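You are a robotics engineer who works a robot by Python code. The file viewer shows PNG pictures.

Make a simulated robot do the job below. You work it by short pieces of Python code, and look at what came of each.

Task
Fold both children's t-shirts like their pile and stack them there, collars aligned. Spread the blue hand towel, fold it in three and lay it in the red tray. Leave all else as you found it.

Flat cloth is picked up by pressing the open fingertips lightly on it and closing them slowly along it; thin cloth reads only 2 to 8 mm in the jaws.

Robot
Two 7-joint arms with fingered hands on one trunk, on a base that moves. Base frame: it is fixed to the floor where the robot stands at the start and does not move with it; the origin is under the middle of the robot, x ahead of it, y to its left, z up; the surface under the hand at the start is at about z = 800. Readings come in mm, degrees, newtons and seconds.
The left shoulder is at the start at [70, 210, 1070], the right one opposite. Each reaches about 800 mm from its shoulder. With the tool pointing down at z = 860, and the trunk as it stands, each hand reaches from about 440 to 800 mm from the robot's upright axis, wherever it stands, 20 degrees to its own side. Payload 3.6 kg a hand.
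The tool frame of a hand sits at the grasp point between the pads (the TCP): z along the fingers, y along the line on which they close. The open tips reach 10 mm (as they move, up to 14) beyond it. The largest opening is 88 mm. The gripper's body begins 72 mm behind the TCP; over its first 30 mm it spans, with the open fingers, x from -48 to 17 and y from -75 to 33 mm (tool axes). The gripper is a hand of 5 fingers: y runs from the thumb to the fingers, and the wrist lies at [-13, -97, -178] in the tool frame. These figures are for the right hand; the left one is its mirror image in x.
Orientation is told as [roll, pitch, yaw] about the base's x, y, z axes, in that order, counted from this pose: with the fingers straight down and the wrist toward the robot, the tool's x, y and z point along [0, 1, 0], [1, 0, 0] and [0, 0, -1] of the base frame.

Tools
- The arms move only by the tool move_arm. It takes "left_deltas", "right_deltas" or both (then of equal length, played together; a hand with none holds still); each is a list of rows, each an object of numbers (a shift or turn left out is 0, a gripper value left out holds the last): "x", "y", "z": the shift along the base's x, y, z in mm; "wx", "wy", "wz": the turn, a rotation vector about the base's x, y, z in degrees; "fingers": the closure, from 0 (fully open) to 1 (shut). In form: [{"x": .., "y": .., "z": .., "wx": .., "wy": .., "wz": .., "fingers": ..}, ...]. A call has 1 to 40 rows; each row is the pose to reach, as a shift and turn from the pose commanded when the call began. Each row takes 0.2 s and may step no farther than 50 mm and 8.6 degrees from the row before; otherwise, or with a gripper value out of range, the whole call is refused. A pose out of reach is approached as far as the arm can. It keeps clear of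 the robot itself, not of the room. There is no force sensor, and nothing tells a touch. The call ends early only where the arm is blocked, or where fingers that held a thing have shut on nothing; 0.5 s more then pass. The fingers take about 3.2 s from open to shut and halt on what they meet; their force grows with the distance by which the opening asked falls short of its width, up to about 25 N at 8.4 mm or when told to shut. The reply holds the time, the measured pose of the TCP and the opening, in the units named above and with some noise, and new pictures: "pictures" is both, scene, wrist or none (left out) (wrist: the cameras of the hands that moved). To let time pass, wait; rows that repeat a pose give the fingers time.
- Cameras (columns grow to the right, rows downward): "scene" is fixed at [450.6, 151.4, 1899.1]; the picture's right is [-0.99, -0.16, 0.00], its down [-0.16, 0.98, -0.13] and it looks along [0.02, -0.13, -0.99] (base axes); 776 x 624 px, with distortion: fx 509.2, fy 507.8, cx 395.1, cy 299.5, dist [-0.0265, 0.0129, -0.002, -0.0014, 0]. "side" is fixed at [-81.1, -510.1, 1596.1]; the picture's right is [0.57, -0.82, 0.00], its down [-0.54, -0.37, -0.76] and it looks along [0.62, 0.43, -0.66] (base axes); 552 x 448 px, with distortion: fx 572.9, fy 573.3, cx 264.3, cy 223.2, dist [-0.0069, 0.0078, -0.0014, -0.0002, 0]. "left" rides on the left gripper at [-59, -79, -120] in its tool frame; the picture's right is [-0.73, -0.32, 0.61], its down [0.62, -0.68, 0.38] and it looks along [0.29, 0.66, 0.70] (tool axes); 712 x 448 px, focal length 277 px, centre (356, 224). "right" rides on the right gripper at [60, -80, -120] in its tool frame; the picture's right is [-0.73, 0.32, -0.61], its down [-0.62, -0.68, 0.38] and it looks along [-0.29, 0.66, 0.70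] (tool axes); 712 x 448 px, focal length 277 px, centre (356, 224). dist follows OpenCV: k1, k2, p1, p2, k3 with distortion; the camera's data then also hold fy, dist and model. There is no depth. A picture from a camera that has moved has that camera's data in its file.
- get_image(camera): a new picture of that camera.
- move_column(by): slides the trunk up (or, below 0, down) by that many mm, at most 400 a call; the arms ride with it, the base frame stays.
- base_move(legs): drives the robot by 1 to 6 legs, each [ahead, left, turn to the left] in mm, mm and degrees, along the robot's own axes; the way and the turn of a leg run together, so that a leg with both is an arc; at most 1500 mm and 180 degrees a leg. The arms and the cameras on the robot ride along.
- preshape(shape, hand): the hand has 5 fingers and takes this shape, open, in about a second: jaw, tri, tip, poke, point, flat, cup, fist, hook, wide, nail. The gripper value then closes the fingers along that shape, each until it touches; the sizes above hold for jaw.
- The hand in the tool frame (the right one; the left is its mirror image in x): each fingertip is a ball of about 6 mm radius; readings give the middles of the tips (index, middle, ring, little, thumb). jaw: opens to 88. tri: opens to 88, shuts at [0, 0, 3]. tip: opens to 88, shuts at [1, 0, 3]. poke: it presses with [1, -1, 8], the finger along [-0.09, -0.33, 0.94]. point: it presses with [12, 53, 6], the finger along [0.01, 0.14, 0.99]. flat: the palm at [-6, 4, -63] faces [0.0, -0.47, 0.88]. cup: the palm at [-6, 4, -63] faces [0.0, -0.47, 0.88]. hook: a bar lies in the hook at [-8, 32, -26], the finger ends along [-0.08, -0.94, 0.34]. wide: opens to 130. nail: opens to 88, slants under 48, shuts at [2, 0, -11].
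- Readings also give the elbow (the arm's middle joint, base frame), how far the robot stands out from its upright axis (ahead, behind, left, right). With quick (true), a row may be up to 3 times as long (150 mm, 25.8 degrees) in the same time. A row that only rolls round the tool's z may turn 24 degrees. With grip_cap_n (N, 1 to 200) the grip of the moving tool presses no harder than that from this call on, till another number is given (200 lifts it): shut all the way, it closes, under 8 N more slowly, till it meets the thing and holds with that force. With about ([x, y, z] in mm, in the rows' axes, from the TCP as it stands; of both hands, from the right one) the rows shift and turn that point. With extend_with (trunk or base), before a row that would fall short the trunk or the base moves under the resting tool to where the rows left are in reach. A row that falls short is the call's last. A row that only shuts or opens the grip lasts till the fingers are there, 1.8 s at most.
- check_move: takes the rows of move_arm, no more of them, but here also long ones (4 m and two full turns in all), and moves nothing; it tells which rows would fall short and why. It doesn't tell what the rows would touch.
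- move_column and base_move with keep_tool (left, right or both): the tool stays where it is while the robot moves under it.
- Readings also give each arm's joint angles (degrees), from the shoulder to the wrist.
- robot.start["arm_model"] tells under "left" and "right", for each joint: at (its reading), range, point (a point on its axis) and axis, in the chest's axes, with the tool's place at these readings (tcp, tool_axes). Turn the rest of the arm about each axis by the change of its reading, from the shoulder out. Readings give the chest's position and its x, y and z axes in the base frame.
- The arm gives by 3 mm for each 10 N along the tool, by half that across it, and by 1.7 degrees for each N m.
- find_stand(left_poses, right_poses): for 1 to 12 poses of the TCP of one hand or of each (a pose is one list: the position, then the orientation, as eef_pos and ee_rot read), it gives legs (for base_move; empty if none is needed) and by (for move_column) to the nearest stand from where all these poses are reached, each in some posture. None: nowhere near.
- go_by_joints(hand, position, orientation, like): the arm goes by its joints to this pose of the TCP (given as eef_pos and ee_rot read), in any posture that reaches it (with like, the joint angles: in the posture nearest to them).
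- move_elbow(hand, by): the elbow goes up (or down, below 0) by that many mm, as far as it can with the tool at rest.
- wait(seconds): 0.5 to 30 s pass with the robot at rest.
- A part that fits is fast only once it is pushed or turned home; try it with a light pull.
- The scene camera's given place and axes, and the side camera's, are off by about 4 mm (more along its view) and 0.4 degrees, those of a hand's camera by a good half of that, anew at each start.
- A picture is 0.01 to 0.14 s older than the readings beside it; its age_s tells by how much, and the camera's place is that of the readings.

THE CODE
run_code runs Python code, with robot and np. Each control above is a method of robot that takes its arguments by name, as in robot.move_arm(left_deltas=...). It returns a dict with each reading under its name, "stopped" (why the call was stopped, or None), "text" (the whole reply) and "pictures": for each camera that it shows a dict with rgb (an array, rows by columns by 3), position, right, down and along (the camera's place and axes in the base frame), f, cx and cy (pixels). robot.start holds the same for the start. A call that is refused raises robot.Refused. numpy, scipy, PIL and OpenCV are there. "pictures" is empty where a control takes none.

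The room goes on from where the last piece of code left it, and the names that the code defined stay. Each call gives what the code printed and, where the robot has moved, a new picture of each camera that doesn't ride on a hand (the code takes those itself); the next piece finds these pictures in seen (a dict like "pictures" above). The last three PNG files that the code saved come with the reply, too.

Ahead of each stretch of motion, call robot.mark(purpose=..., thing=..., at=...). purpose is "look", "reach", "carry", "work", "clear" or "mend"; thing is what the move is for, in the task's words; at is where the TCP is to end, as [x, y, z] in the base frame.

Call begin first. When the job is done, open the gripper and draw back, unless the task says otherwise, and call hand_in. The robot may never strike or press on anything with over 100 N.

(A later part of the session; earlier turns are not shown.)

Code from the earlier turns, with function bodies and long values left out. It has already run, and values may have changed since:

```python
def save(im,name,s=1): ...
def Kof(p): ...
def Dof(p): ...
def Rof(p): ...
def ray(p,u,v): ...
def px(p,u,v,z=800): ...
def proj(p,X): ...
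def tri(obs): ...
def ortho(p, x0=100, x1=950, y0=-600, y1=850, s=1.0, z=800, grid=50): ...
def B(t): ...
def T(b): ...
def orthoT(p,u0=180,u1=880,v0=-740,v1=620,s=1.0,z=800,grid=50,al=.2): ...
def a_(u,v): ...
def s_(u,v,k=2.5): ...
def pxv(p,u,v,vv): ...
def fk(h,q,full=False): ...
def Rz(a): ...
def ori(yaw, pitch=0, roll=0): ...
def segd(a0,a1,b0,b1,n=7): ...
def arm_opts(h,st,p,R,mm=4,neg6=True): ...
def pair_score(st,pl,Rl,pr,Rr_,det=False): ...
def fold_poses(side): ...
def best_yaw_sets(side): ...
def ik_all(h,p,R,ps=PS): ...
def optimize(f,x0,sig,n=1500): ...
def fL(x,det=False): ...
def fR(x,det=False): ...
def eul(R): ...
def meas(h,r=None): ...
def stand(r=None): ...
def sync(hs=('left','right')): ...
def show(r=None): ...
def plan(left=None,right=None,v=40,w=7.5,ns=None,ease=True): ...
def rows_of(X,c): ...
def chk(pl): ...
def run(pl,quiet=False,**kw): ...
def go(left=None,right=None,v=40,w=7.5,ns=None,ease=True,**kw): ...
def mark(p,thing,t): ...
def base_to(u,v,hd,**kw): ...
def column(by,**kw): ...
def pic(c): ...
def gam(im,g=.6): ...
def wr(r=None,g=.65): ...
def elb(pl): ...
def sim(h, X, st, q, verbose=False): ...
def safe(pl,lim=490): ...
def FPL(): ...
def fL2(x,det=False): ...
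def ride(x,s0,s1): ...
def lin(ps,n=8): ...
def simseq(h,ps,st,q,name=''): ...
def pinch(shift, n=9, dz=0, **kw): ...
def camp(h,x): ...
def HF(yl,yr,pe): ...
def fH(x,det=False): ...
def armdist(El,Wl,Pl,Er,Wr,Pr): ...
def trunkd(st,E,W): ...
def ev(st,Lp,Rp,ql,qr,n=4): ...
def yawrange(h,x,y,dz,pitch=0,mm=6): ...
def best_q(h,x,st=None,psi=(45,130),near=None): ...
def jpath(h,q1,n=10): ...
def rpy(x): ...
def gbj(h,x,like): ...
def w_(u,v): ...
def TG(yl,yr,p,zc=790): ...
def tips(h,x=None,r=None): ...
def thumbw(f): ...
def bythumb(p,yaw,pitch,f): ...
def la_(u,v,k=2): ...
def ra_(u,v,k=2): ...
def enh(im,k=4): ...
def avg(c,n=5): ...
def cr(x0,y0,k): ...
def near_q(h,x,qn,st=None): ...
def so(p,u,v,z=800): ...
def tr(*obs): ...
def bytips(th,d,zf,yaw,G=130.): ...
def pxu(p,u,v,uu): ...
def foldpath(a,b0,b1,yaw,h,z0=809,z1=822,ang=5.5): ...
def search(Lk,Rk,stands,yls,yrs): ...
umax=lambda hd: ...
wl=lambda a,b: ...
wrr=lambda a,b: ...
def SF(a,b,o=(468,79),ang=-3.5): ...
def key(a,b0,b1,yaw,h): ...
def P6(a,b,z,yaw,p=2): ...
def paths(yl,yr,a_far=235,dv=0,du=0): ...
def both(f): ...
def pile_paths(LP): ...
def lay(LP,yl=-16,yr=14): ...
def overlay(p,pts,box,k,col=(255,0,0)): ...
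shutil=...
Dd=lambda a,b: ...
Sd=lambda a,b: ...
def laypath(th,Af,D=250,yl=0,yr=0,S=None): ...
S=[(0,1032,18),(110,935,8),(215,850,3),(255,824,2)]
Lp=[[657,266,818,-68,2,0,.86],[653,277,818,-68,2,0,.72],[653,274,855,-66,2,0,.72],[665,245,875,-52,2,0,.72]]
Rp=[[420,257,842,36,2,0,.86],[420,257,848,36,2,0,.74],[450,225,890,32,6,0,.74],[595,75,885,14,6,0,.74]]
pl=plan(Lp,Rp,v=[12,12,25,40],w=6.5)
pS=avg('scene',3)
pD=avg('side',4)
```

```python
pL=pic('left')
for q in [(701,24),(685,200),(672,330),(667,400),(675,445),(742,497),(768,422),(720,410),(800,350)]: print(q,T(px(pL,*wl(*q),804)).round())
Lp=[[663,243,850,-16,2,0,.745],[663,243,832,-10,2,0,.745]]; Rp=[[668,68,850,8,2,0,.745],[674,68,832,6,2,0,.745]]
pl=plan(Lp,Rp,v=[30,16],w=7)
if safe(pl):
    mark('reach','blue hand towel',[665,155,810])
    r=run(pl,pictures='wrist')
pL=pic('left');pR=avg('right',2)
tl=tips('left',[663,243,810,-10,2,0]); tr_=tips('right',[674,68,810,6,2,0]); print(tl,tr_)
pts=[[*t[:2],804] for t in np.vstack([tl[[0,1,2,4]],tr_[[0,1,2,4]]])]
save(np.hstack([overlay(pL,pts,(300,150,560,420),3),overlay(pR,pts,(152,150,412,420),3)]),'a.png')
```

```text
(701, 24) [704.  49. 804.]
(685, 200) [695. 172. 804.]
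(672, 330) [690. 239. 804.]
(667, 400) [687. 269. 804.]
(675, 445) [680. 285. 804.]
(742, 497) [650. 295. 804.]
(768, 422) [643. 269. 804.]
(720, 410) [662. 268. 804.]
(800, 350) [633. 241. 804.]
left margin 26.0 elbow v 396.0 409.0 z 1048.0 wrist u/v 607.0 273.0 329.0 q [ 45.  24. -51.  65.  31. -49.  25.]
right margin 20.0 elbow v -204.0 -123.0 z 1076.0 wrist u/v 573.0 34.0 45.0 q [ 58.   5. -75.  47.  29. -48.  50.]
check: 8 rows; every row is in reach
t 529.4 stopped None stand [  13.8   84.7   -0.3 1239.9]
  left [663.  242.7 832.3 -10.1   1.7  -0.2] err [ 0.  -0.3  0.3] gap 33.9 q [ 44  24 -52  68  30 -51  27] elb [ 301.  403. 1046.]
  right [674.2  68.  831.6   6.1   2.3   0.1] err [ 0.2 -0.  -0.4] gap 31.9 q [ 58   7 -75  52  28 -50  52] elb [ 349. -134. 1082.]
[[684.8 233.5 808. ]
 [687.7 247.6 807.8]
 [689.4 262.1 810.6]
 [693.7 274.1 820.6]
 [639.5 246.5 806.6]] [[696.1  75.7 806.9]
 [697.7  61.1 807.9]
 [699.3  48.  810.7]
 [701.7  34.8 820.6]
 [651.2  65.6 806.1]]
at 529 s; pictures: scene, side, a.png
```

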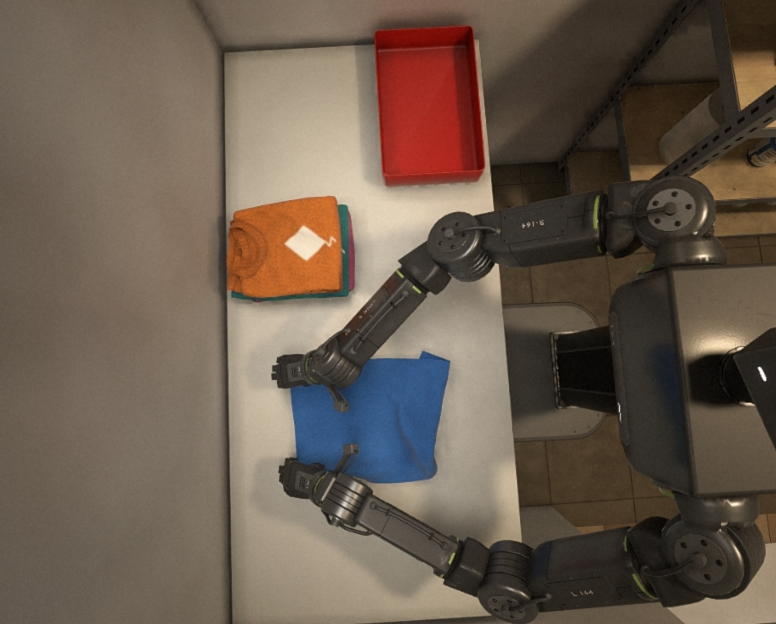

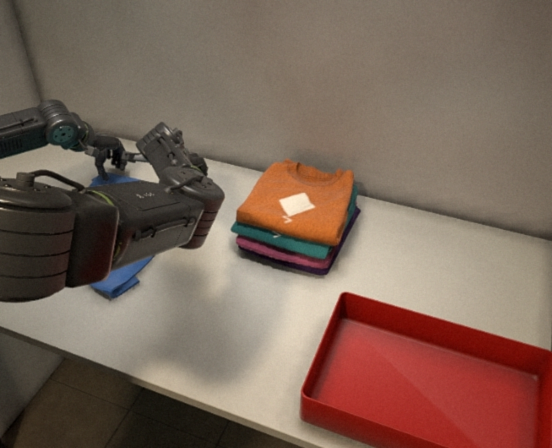

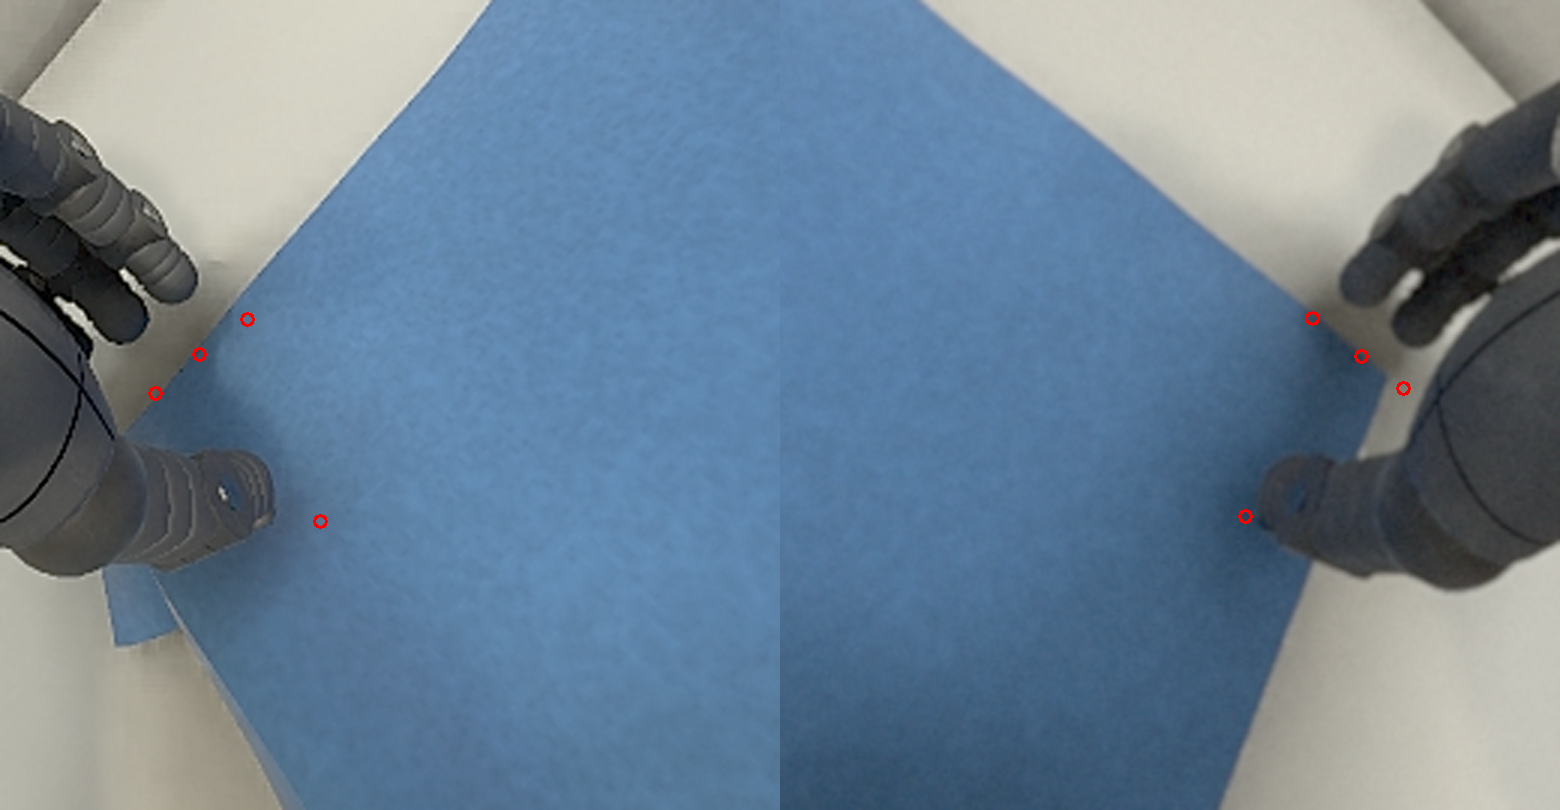

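```python
XL=[659.5,240,809.6,-8,.5,0,.745]; XR=[669.5,70,809.6,5,1.2,0,.745]
r=go([XL],[XR],v=8,pictures='wrist'); print(tips('left'),tips('right')); wr(r)
```

```text
t 530.8 stopped None stand [  13.8   84.7   -0.3 1240.1]
  left [659.4 240.5 813.1  -8.2   0.4   0. ] err [-0.1  0.5  3.5] gap 33.9 q [ 44  22 -52  64  28 -50  29] elb [ 302.  391. 1041.]
  right [670.   70.2 812.4   5.1   1.2   0.2] err [0.5 0.2 2.8] gap 32.8 q [ 57   4 -75  47  28 -47  52] elb [ 346. -120. 1077.]
[[681.4 231.7 810.5]
 [683.8 245.9 810.3]
 [685.2 260.5 813.1]
 [689.4 272.6 823. ]
 [636.7 244.5 810.8]] [[693.2  77.2 809.2]
 [693.6  63.  809.9]
 [695.   49.9 812.7]
 [697.3  36.6 822.6]
 [648.   67.2 810.2]]
at 531 s; pictures: scene, side, w.png
```

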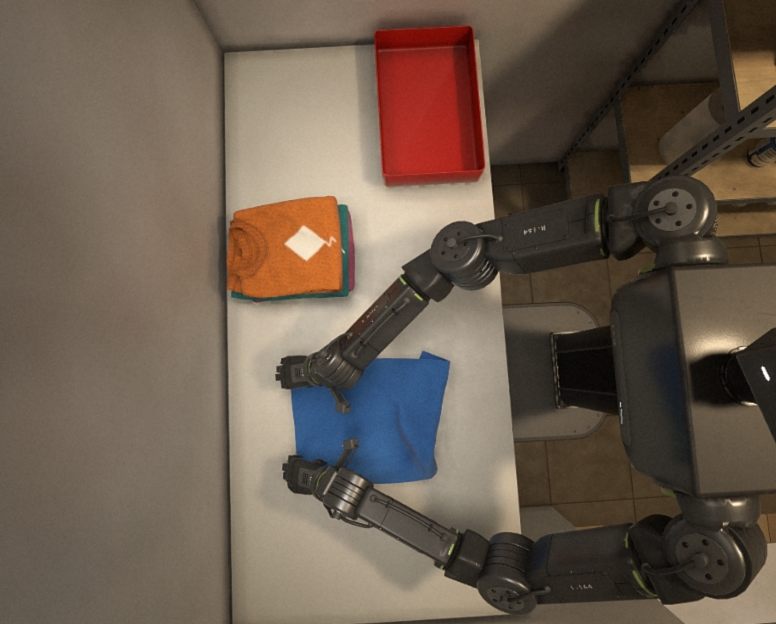

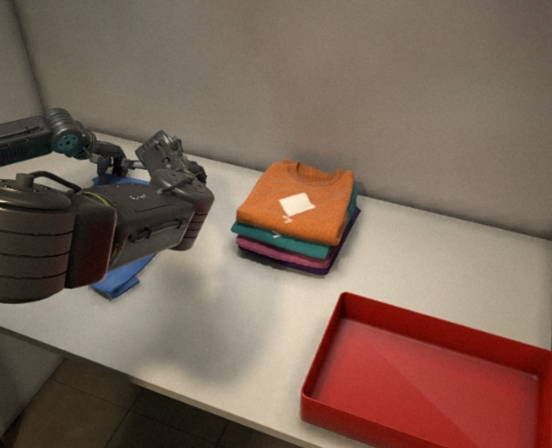

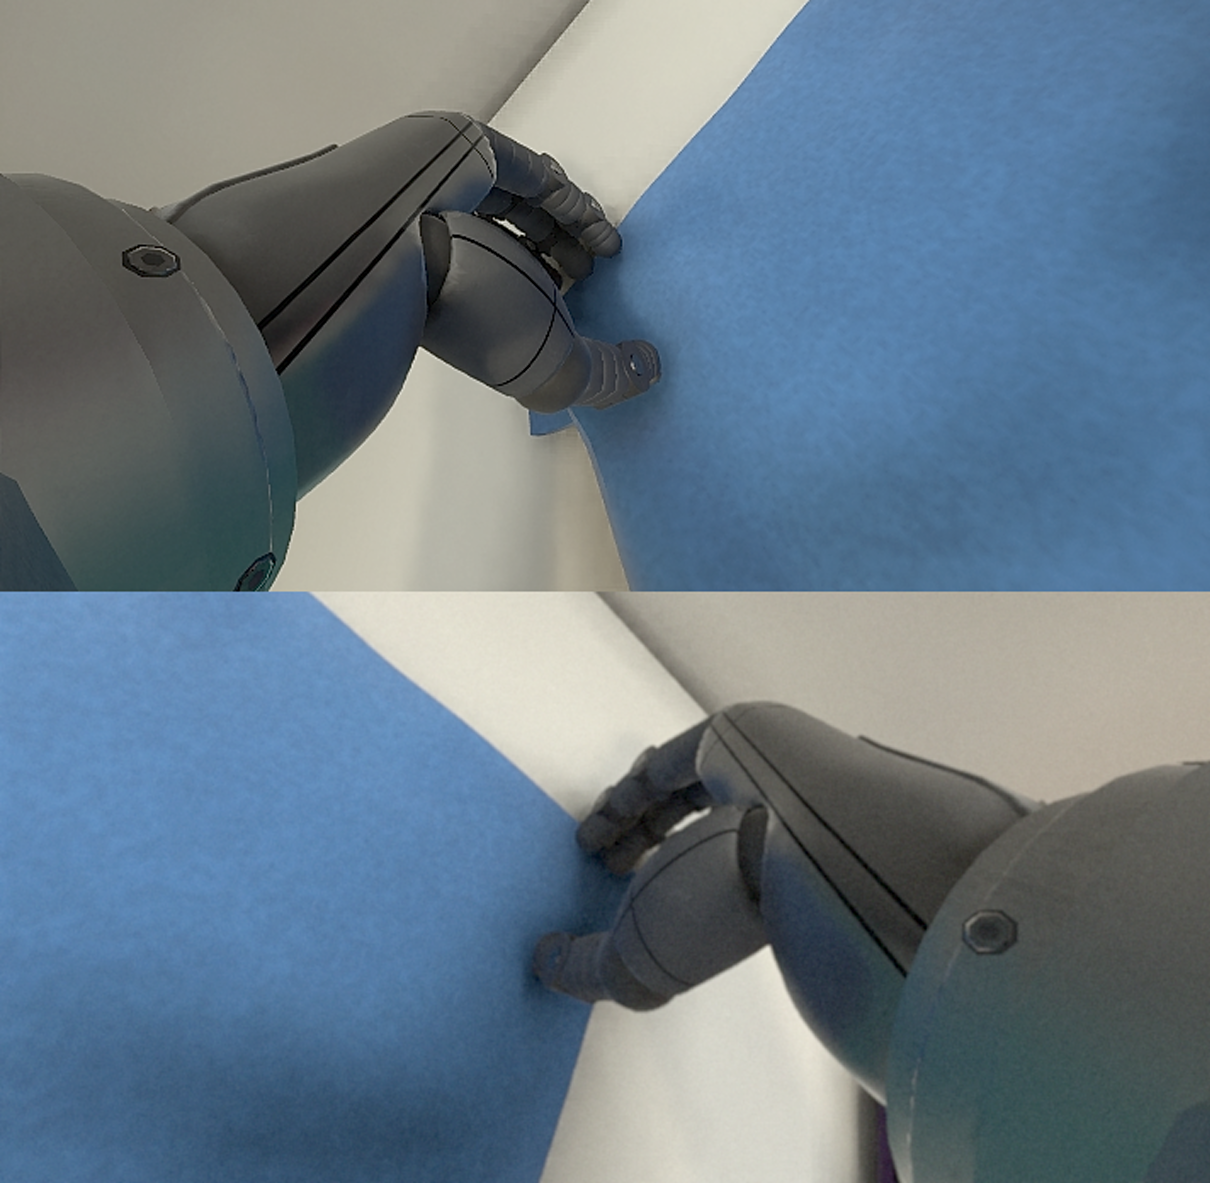

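```python
mark('work','blue hand towel',[590,120,1150])
r=pinch(dict(left=-10,right=-10),n=8,grip_cap_n=15); wr(r); shutil.copy('w.png','a.png')
if min(r['left_finger_gap'],r['right_finger_gap'])>3:
    P=[(648,845,3,0),(625,960,14,-15),(590,1150,38,-50)]
    Lp=[[u,241+dv,z,-10,p,0,1] for u,z,p,dv in P]; Rp=[[u+(8 if z<900 else 0),71+dv,z,8,p,0,1] for u,z,p,dv in P]
    pl=plan(Lp,Rp,v=[14,32,36],w=6)
    if safe(pl): r=run(pl,pictures='wrist')
    pS=avg('scene',3); pD=avg('side',4); wr()
```

```text
t 533.5 stopped None stand [  13.8   84.7   -0.3 1240. ]
  left [649.9 241.6 811.9  -8.2   0.6  -0.1] err [0.3 0.2 2.3] gap 8.8 q [ 42  24 -51  68  27 -51  30] elb [ 294.  399. 1036.]
  right [660.3  70.1 811.9   5.1   1.4   0.4] err [0.7 0.9 2.3] gap 8.8 q [ 56   7 -75  52  26 -49  54] elb [ 342. -132. 1072.]
left [[-4.1, 10.4, 2.7], [8.7, 9.6, 2.4], [22.8, 6.0, -0.2], [35.6, 7.8, -9.9], [-1.4, -2.3, -1.0]]
right [[4.5, 10.6, 3.8], [-8.9, 10.0, 2.8], [-22.5, 5.1, 0.1], [-34.6, 7.1, -10.2], [2.1, -3.8, -0.5]]
left margin 8.0 elbow v 395.0 465.0 z 1040.0 wrist u/v 553.0 236.0 272.0 q [ 49.  37. -44. 124.  11. -73.  50.]
right margin 4.0 elbow v -281.0 -126.0 z 1076.0 wrist u/v 560.0 -17.0 47.0 q [ 64.  35. -63. 121.   9. -77.  65.]
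check: 13 rows; every row is in reach
t 536.7 stopped None stand [  13.8   84.7   -0.3 1239.6]
  left [ 590.3  191.2 1150.9  -10.2   37.9    0.2] err [0.3 0.2 0.9] gap 7.7 q [ 48  36 -42 126  10 -75  48] elb [ 295.  458. 1080.]
  right [ 590.7   21.  1149.9    7.9   38.1    0. ] err [ 0.7  0.  -0.1] gap 5.7 q [ 68  37 -67 123   9 -78  69] elb [ 329. -288. 1151.]
at 538 s; pictures: scene, side, a.png, w.png
```

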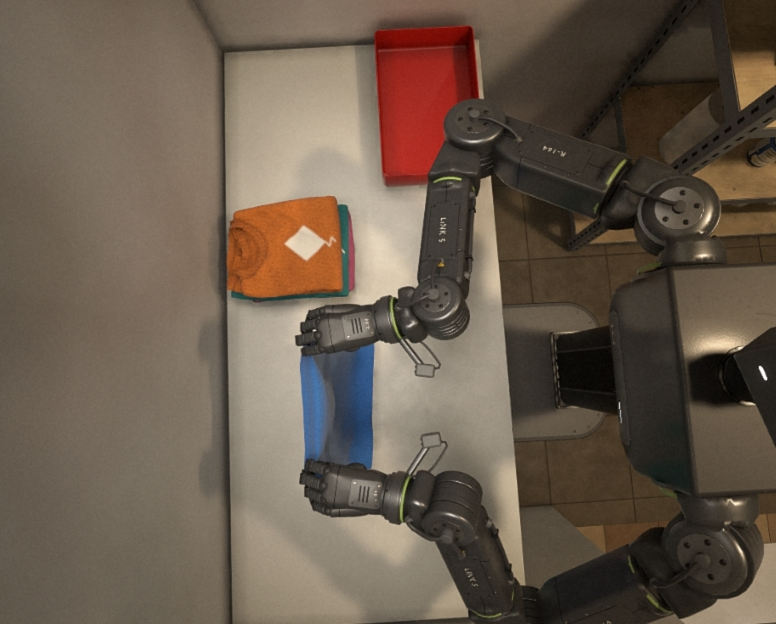

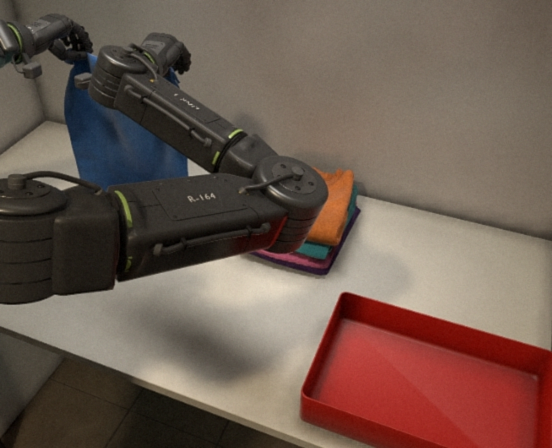

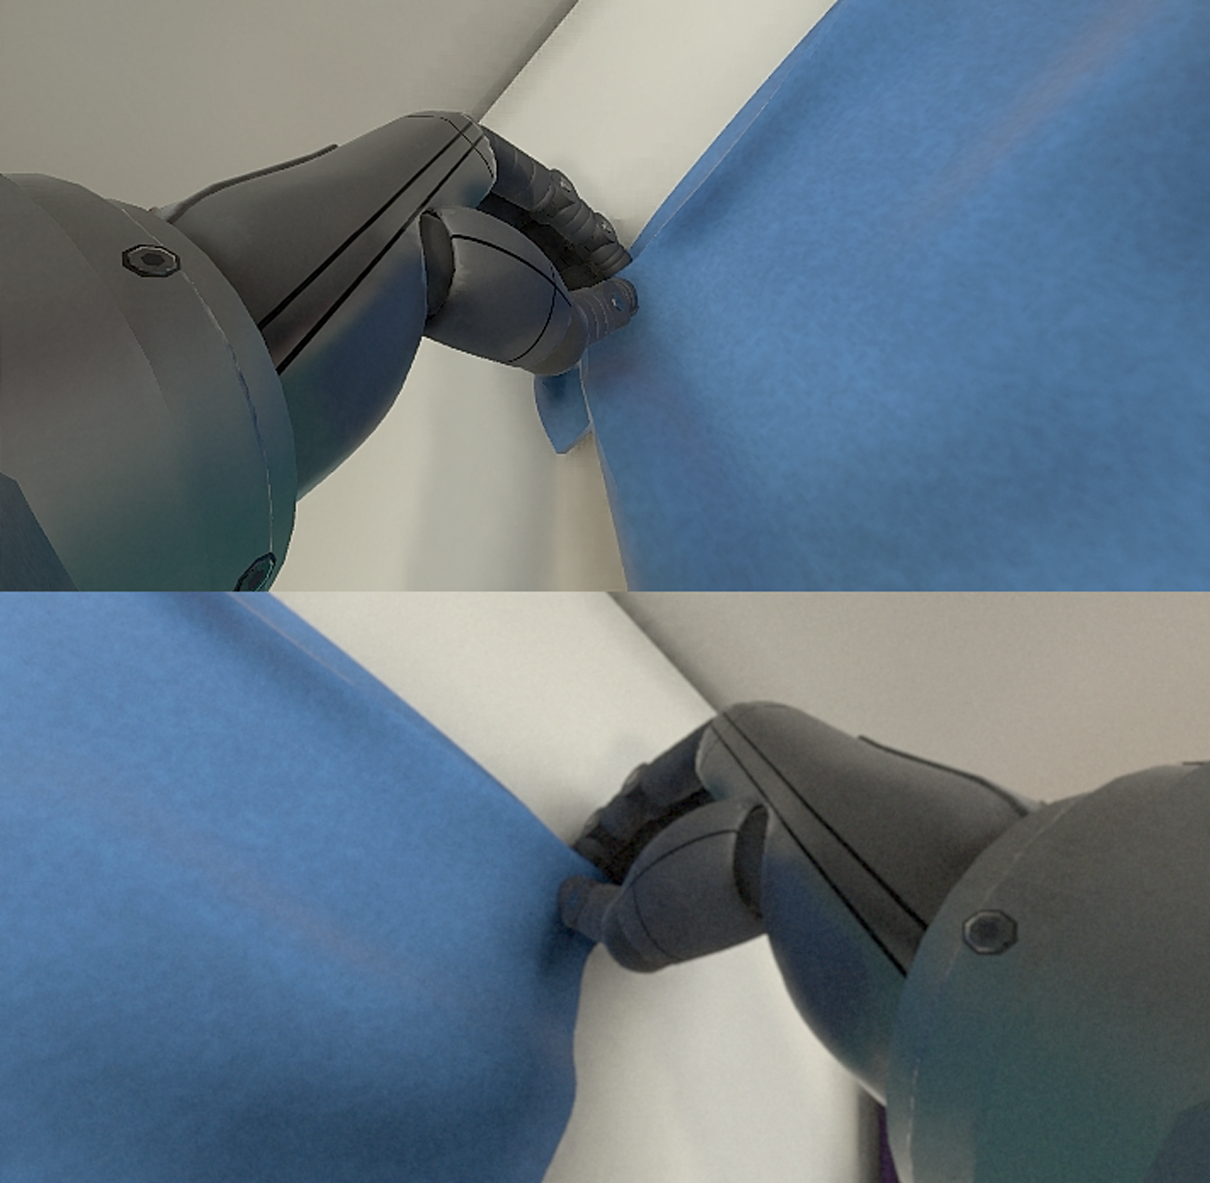

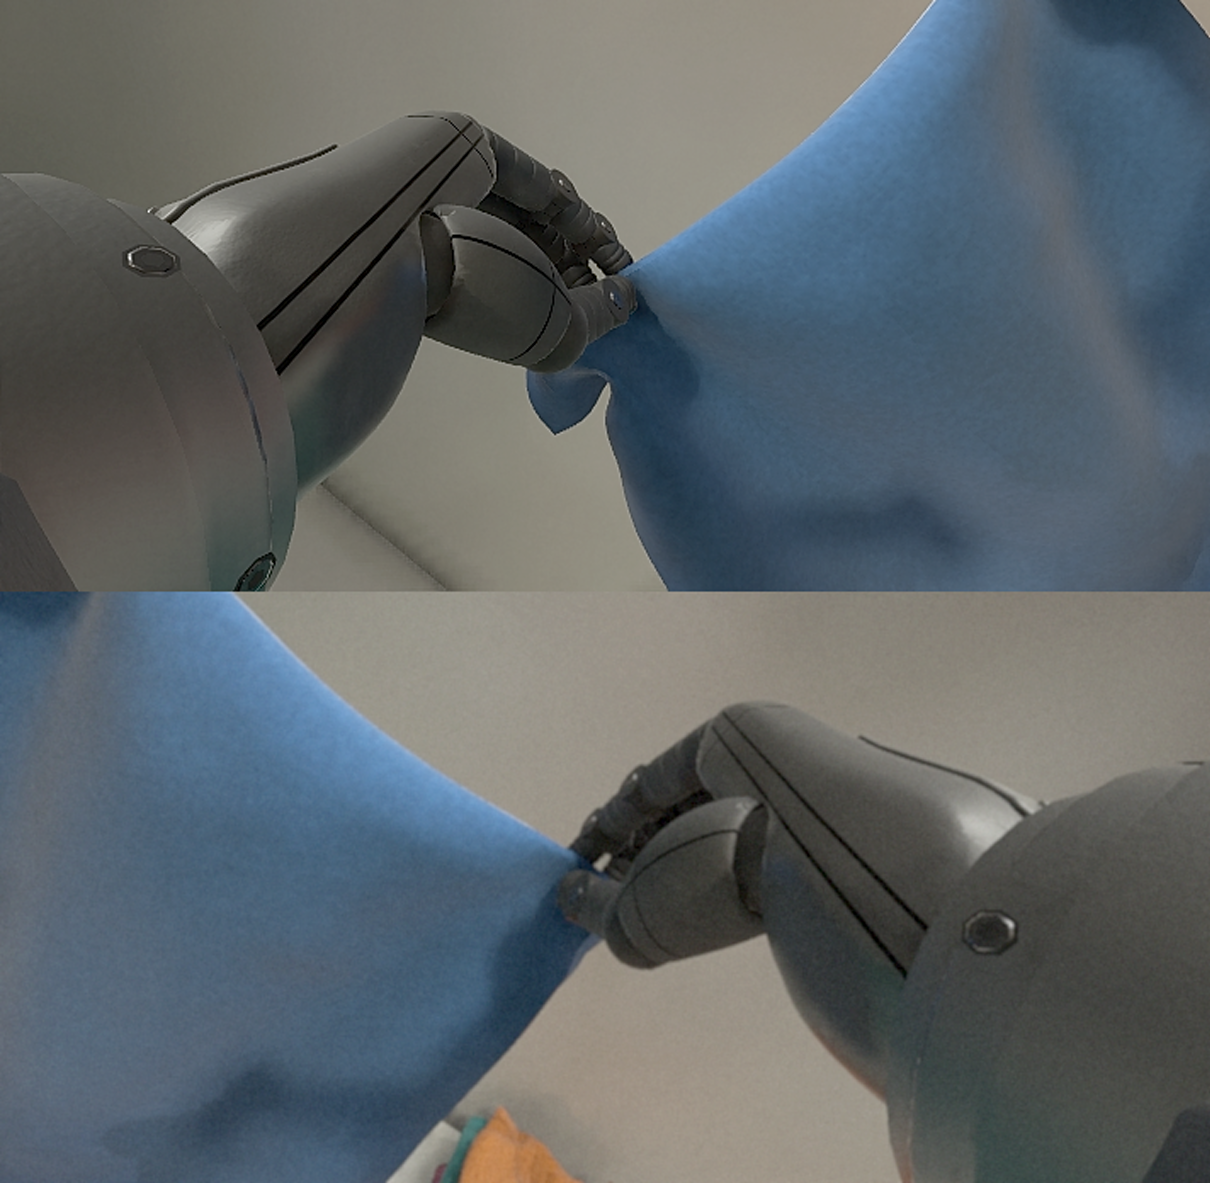

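```python
mark('work','blue hand towel',[200,100,1150])
r=base_to(-380,78,0)
pS=avg('scene',3); pD=avg('side',4); wr()
save(gam(pD['rgb']),'b.png',2); save(gam(pS['rgb'][250:520,400:700]),'a.png',3)
```

```text
t 540.6 stopped None stand [-376.3   82.1   -0.3 1239.6]
  left [ 197.3  186.1 1151.3  -10.2   38.     0.3] err [0. 0. 0.] gap 7.7 q [ 48  36 -42 126  10 -75  48] elb [ -97.  453. 1079.]
  right [ 197.5   15.4 1150.9    7.9   38.2    0. ] err [0. 0. 0.] gap 5.5 q [ 68  37 -67 123   9 -78  69] elb [ -63. -294. 1151.]
at 542 s; pictures: scene, side, w.png, b.png, a.png
```

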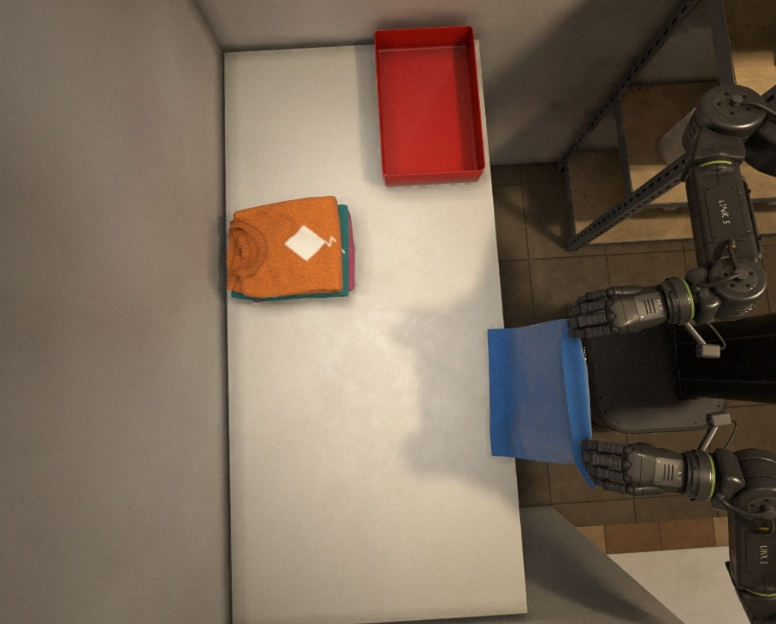

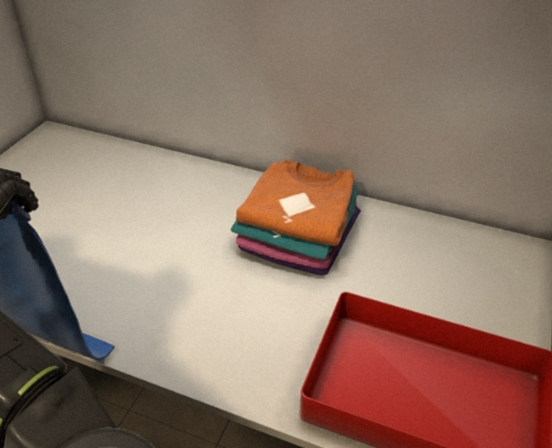

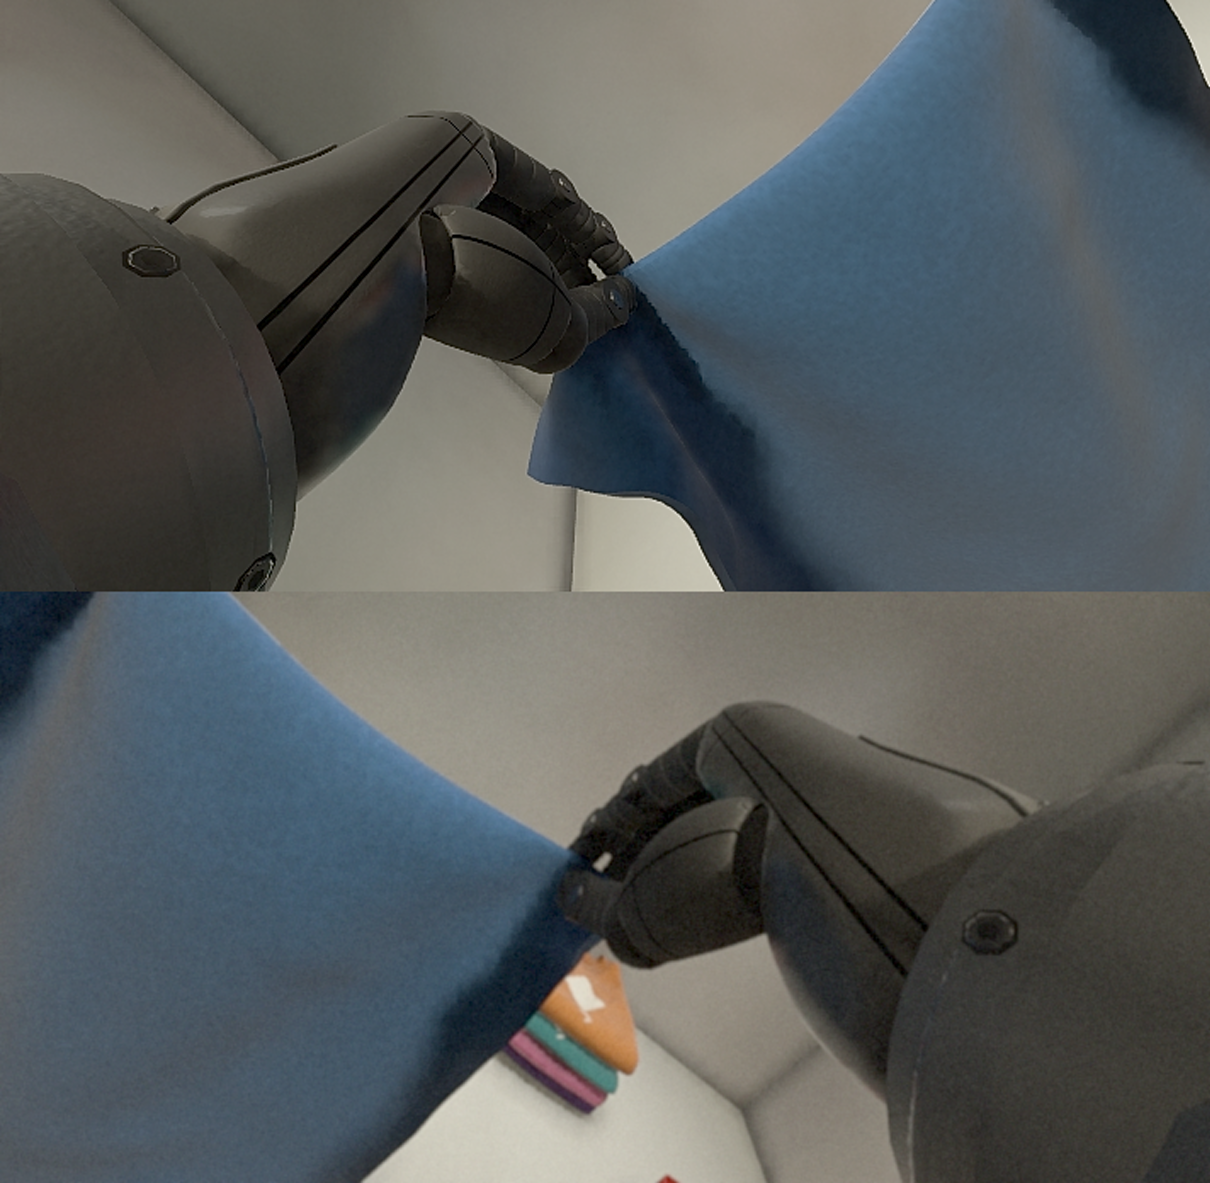

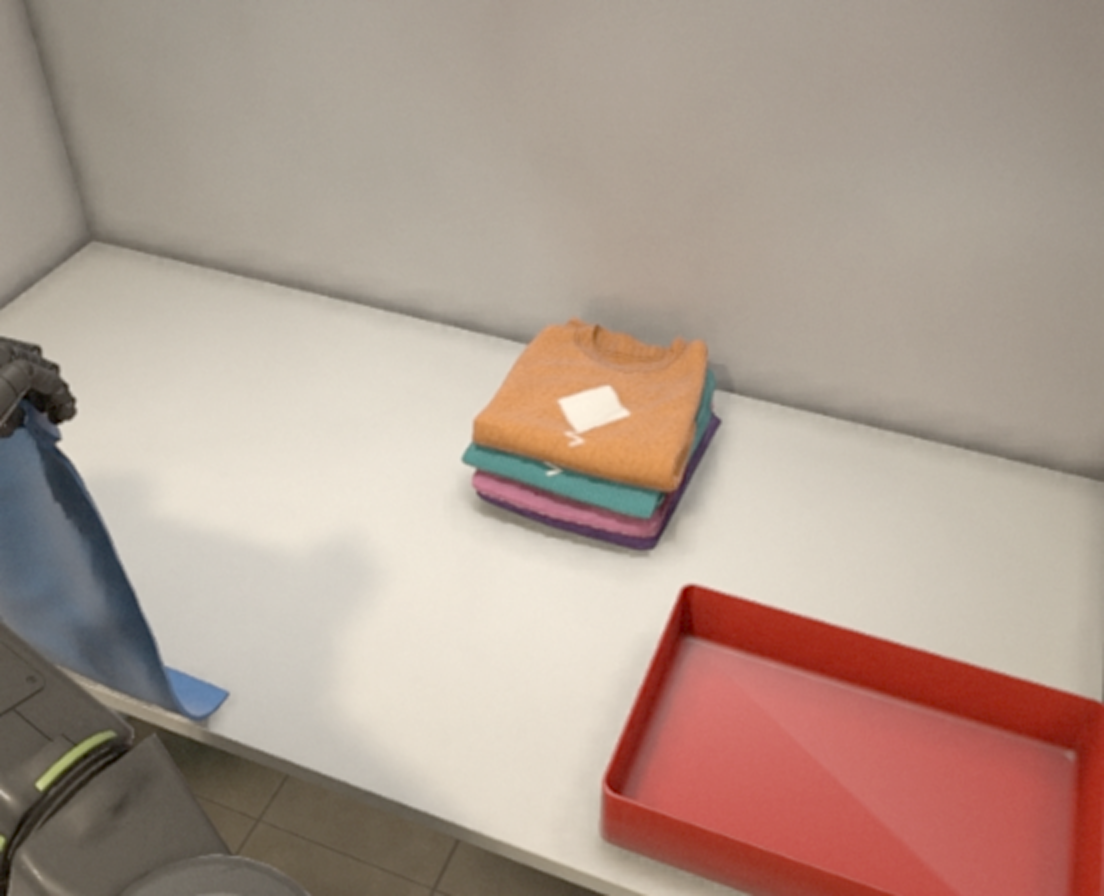

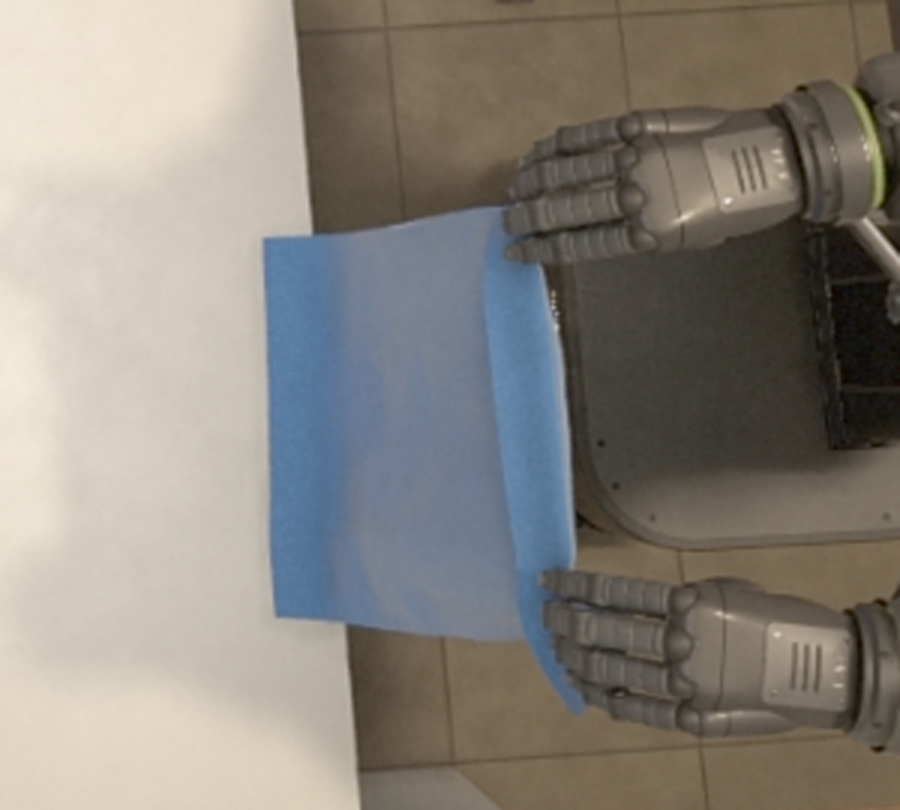

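```python
a=T(px(pS,400+263/3,250+238/3,804)); b=T(px(pS,400+275/3,250+616/3,804)); print(a,b,np.linalg.norm(a-b))
P=[(186,1060,30),(192,905,14)]
Lp=[[u,178,z,-10,p,0,1] for u,z,p in P]; Rp=[[u,8,z,8,p,0,1] for u,z,p in P]
pl=plan(Lp,Rp,v=[30,36],w=6)
if safe(pl):
    mark('work','blue hand towel',[192,93,905])
    r=run(pl,pictures='wrist')
pS=avg('scene',2); pD=avg('side',2); wr()
save(gam(pS['rgb'][250:520,400:700]),'a.png',3)
```

```text
[268.55294271 -19.23822226 804.        ] [279.6922994  245.79017143 804.        ] 265.26238845212197
left margin 7.0 elbow v 434.0 459.0 z 1029.0 wrist u/v 59.0 214.0 229.0 q [ 36.  32. -54. 103.  11. -62.  49.]
right margin 4.0 elbow v -302.0 -275.0 z 1083.0 wrist u/v 58.0 -28.0 -24.0 q [ 53.  34. -77. 101.  12. -63.  70.]
check: 9 rows; every row is in reach
t 544.8 stopped None stand [-376.3   82.1   -0.3 1239.5]
  left [192.7 178.  904.5 -10.   13.7   0. ] err [ 0.7 -0.  -0.5] gap 7.7 q [ 34  31 -52 104  10 -63  48] elb [-136.  431. 1023.]
  right [192.7   9.1 904.7   7.8  14.    0.2] err [ 0.7  1.1 -0.3] gap 5.1 q [ 53  34 -77 102  11 -64  70] elb [ -88. -277. 1081.]
at 548 s; pictures: scene, side, w.png, a.png
```

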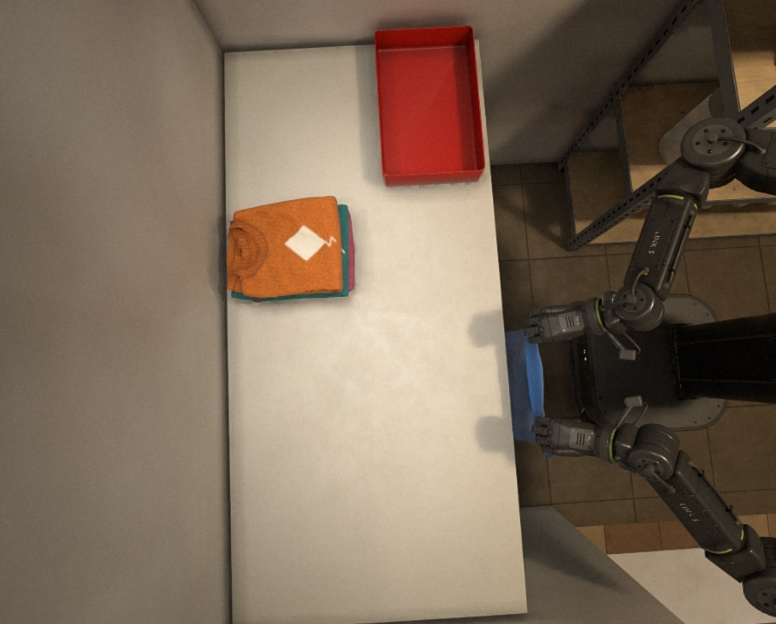

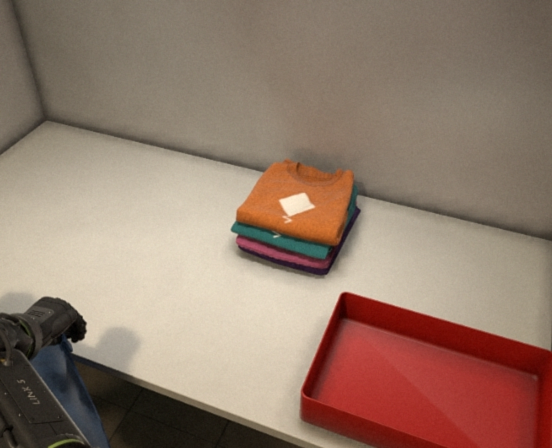

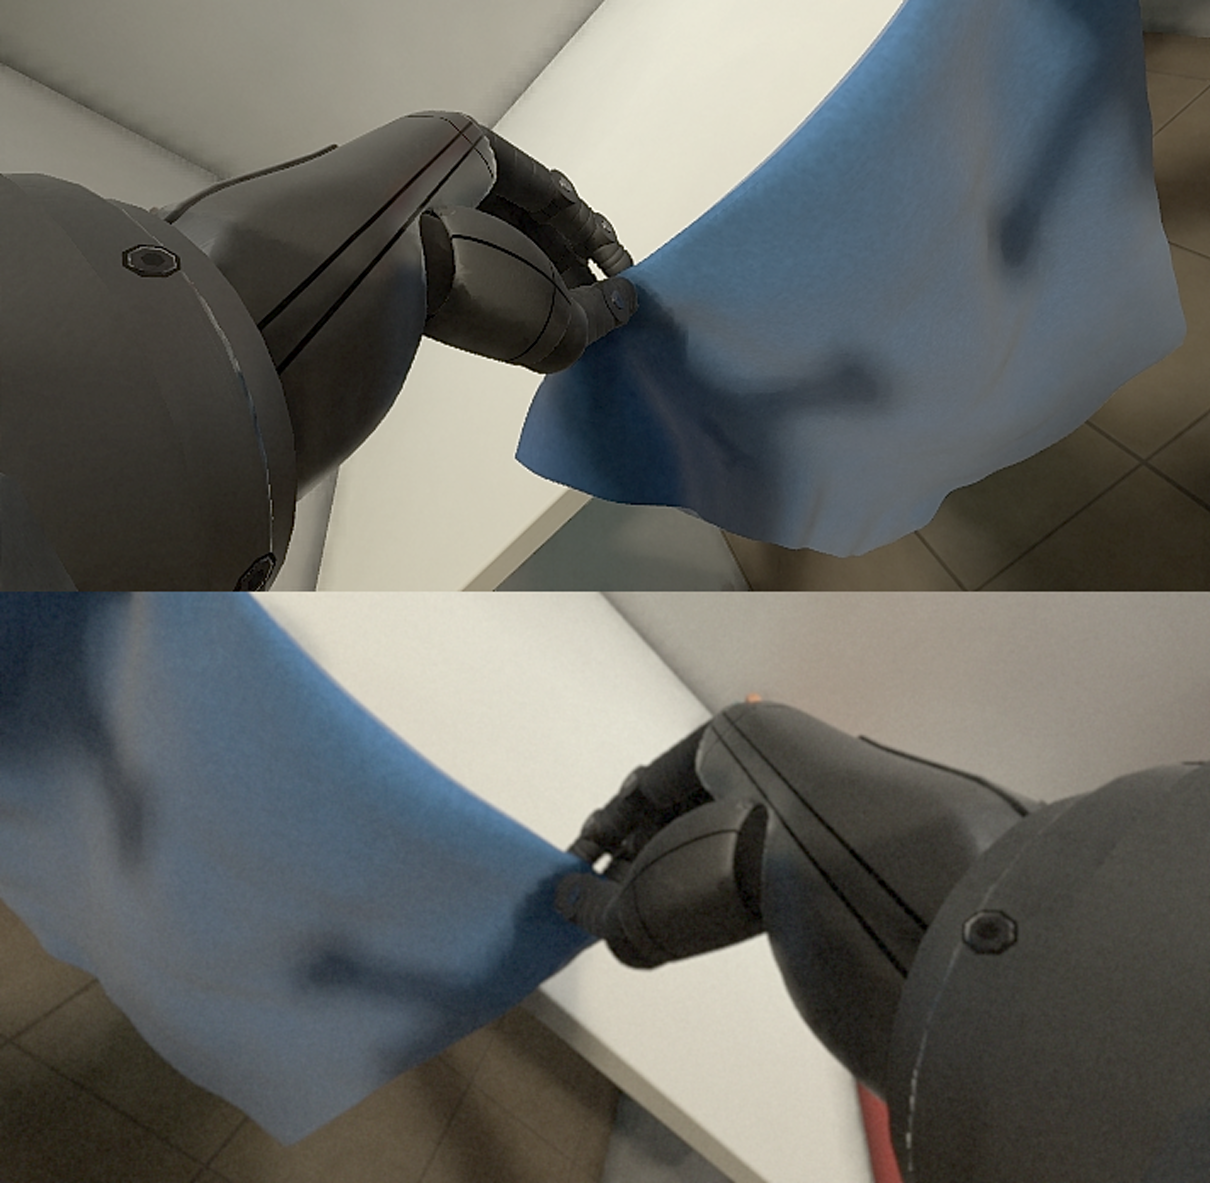

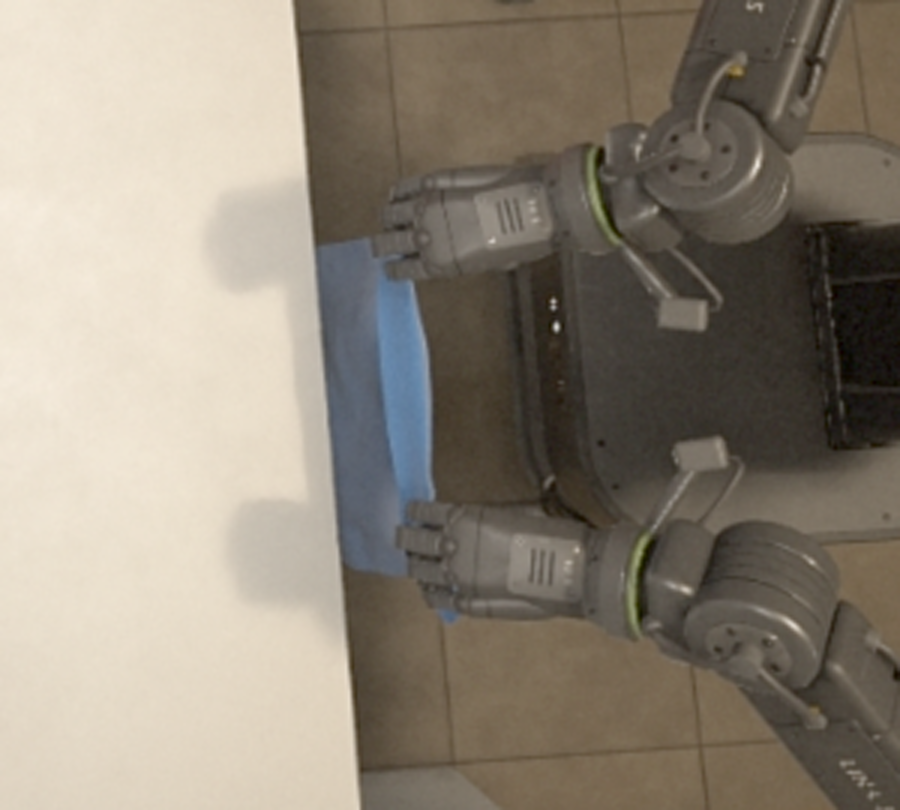

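```python
pL=pic('left');pR=pic('right')
print('D',tr((pL,*wl(1185,335)),(pR,*wrr(290,1143))))
mark('work','blue hand towel',[560,93,905])
r=base_to(-15,82,0)
pS=avg('scene',2); wr()
save(orthoT(pS,u0=150,u1=800,v0=-200,v1=450,z=804,s=1.6),'a.png')
```

```text
D (array([185.3, -16.3, 553.8]), [1.2, 1.2])
t 550.7 stopped None stand [ -17.5   82.1    0.5 1239.5]
  left [548.1 186.6 905.8  -9.3  13.9   0.1] err [0. 0. 0.] gap 7.7 q [ 34  31 -52 104  10 -63  48] elb [ 218.  436. 1023.]
  right [550.6  17.3 906.1   8.6  14.1   0.1] err [0. 0. 0.] gap 5.1 q [ 53  34 -77 103  11 -64  70] elb [ 275. -272. 1081.]
at 551 s; pictures: scene, side, w.png, a.png
```

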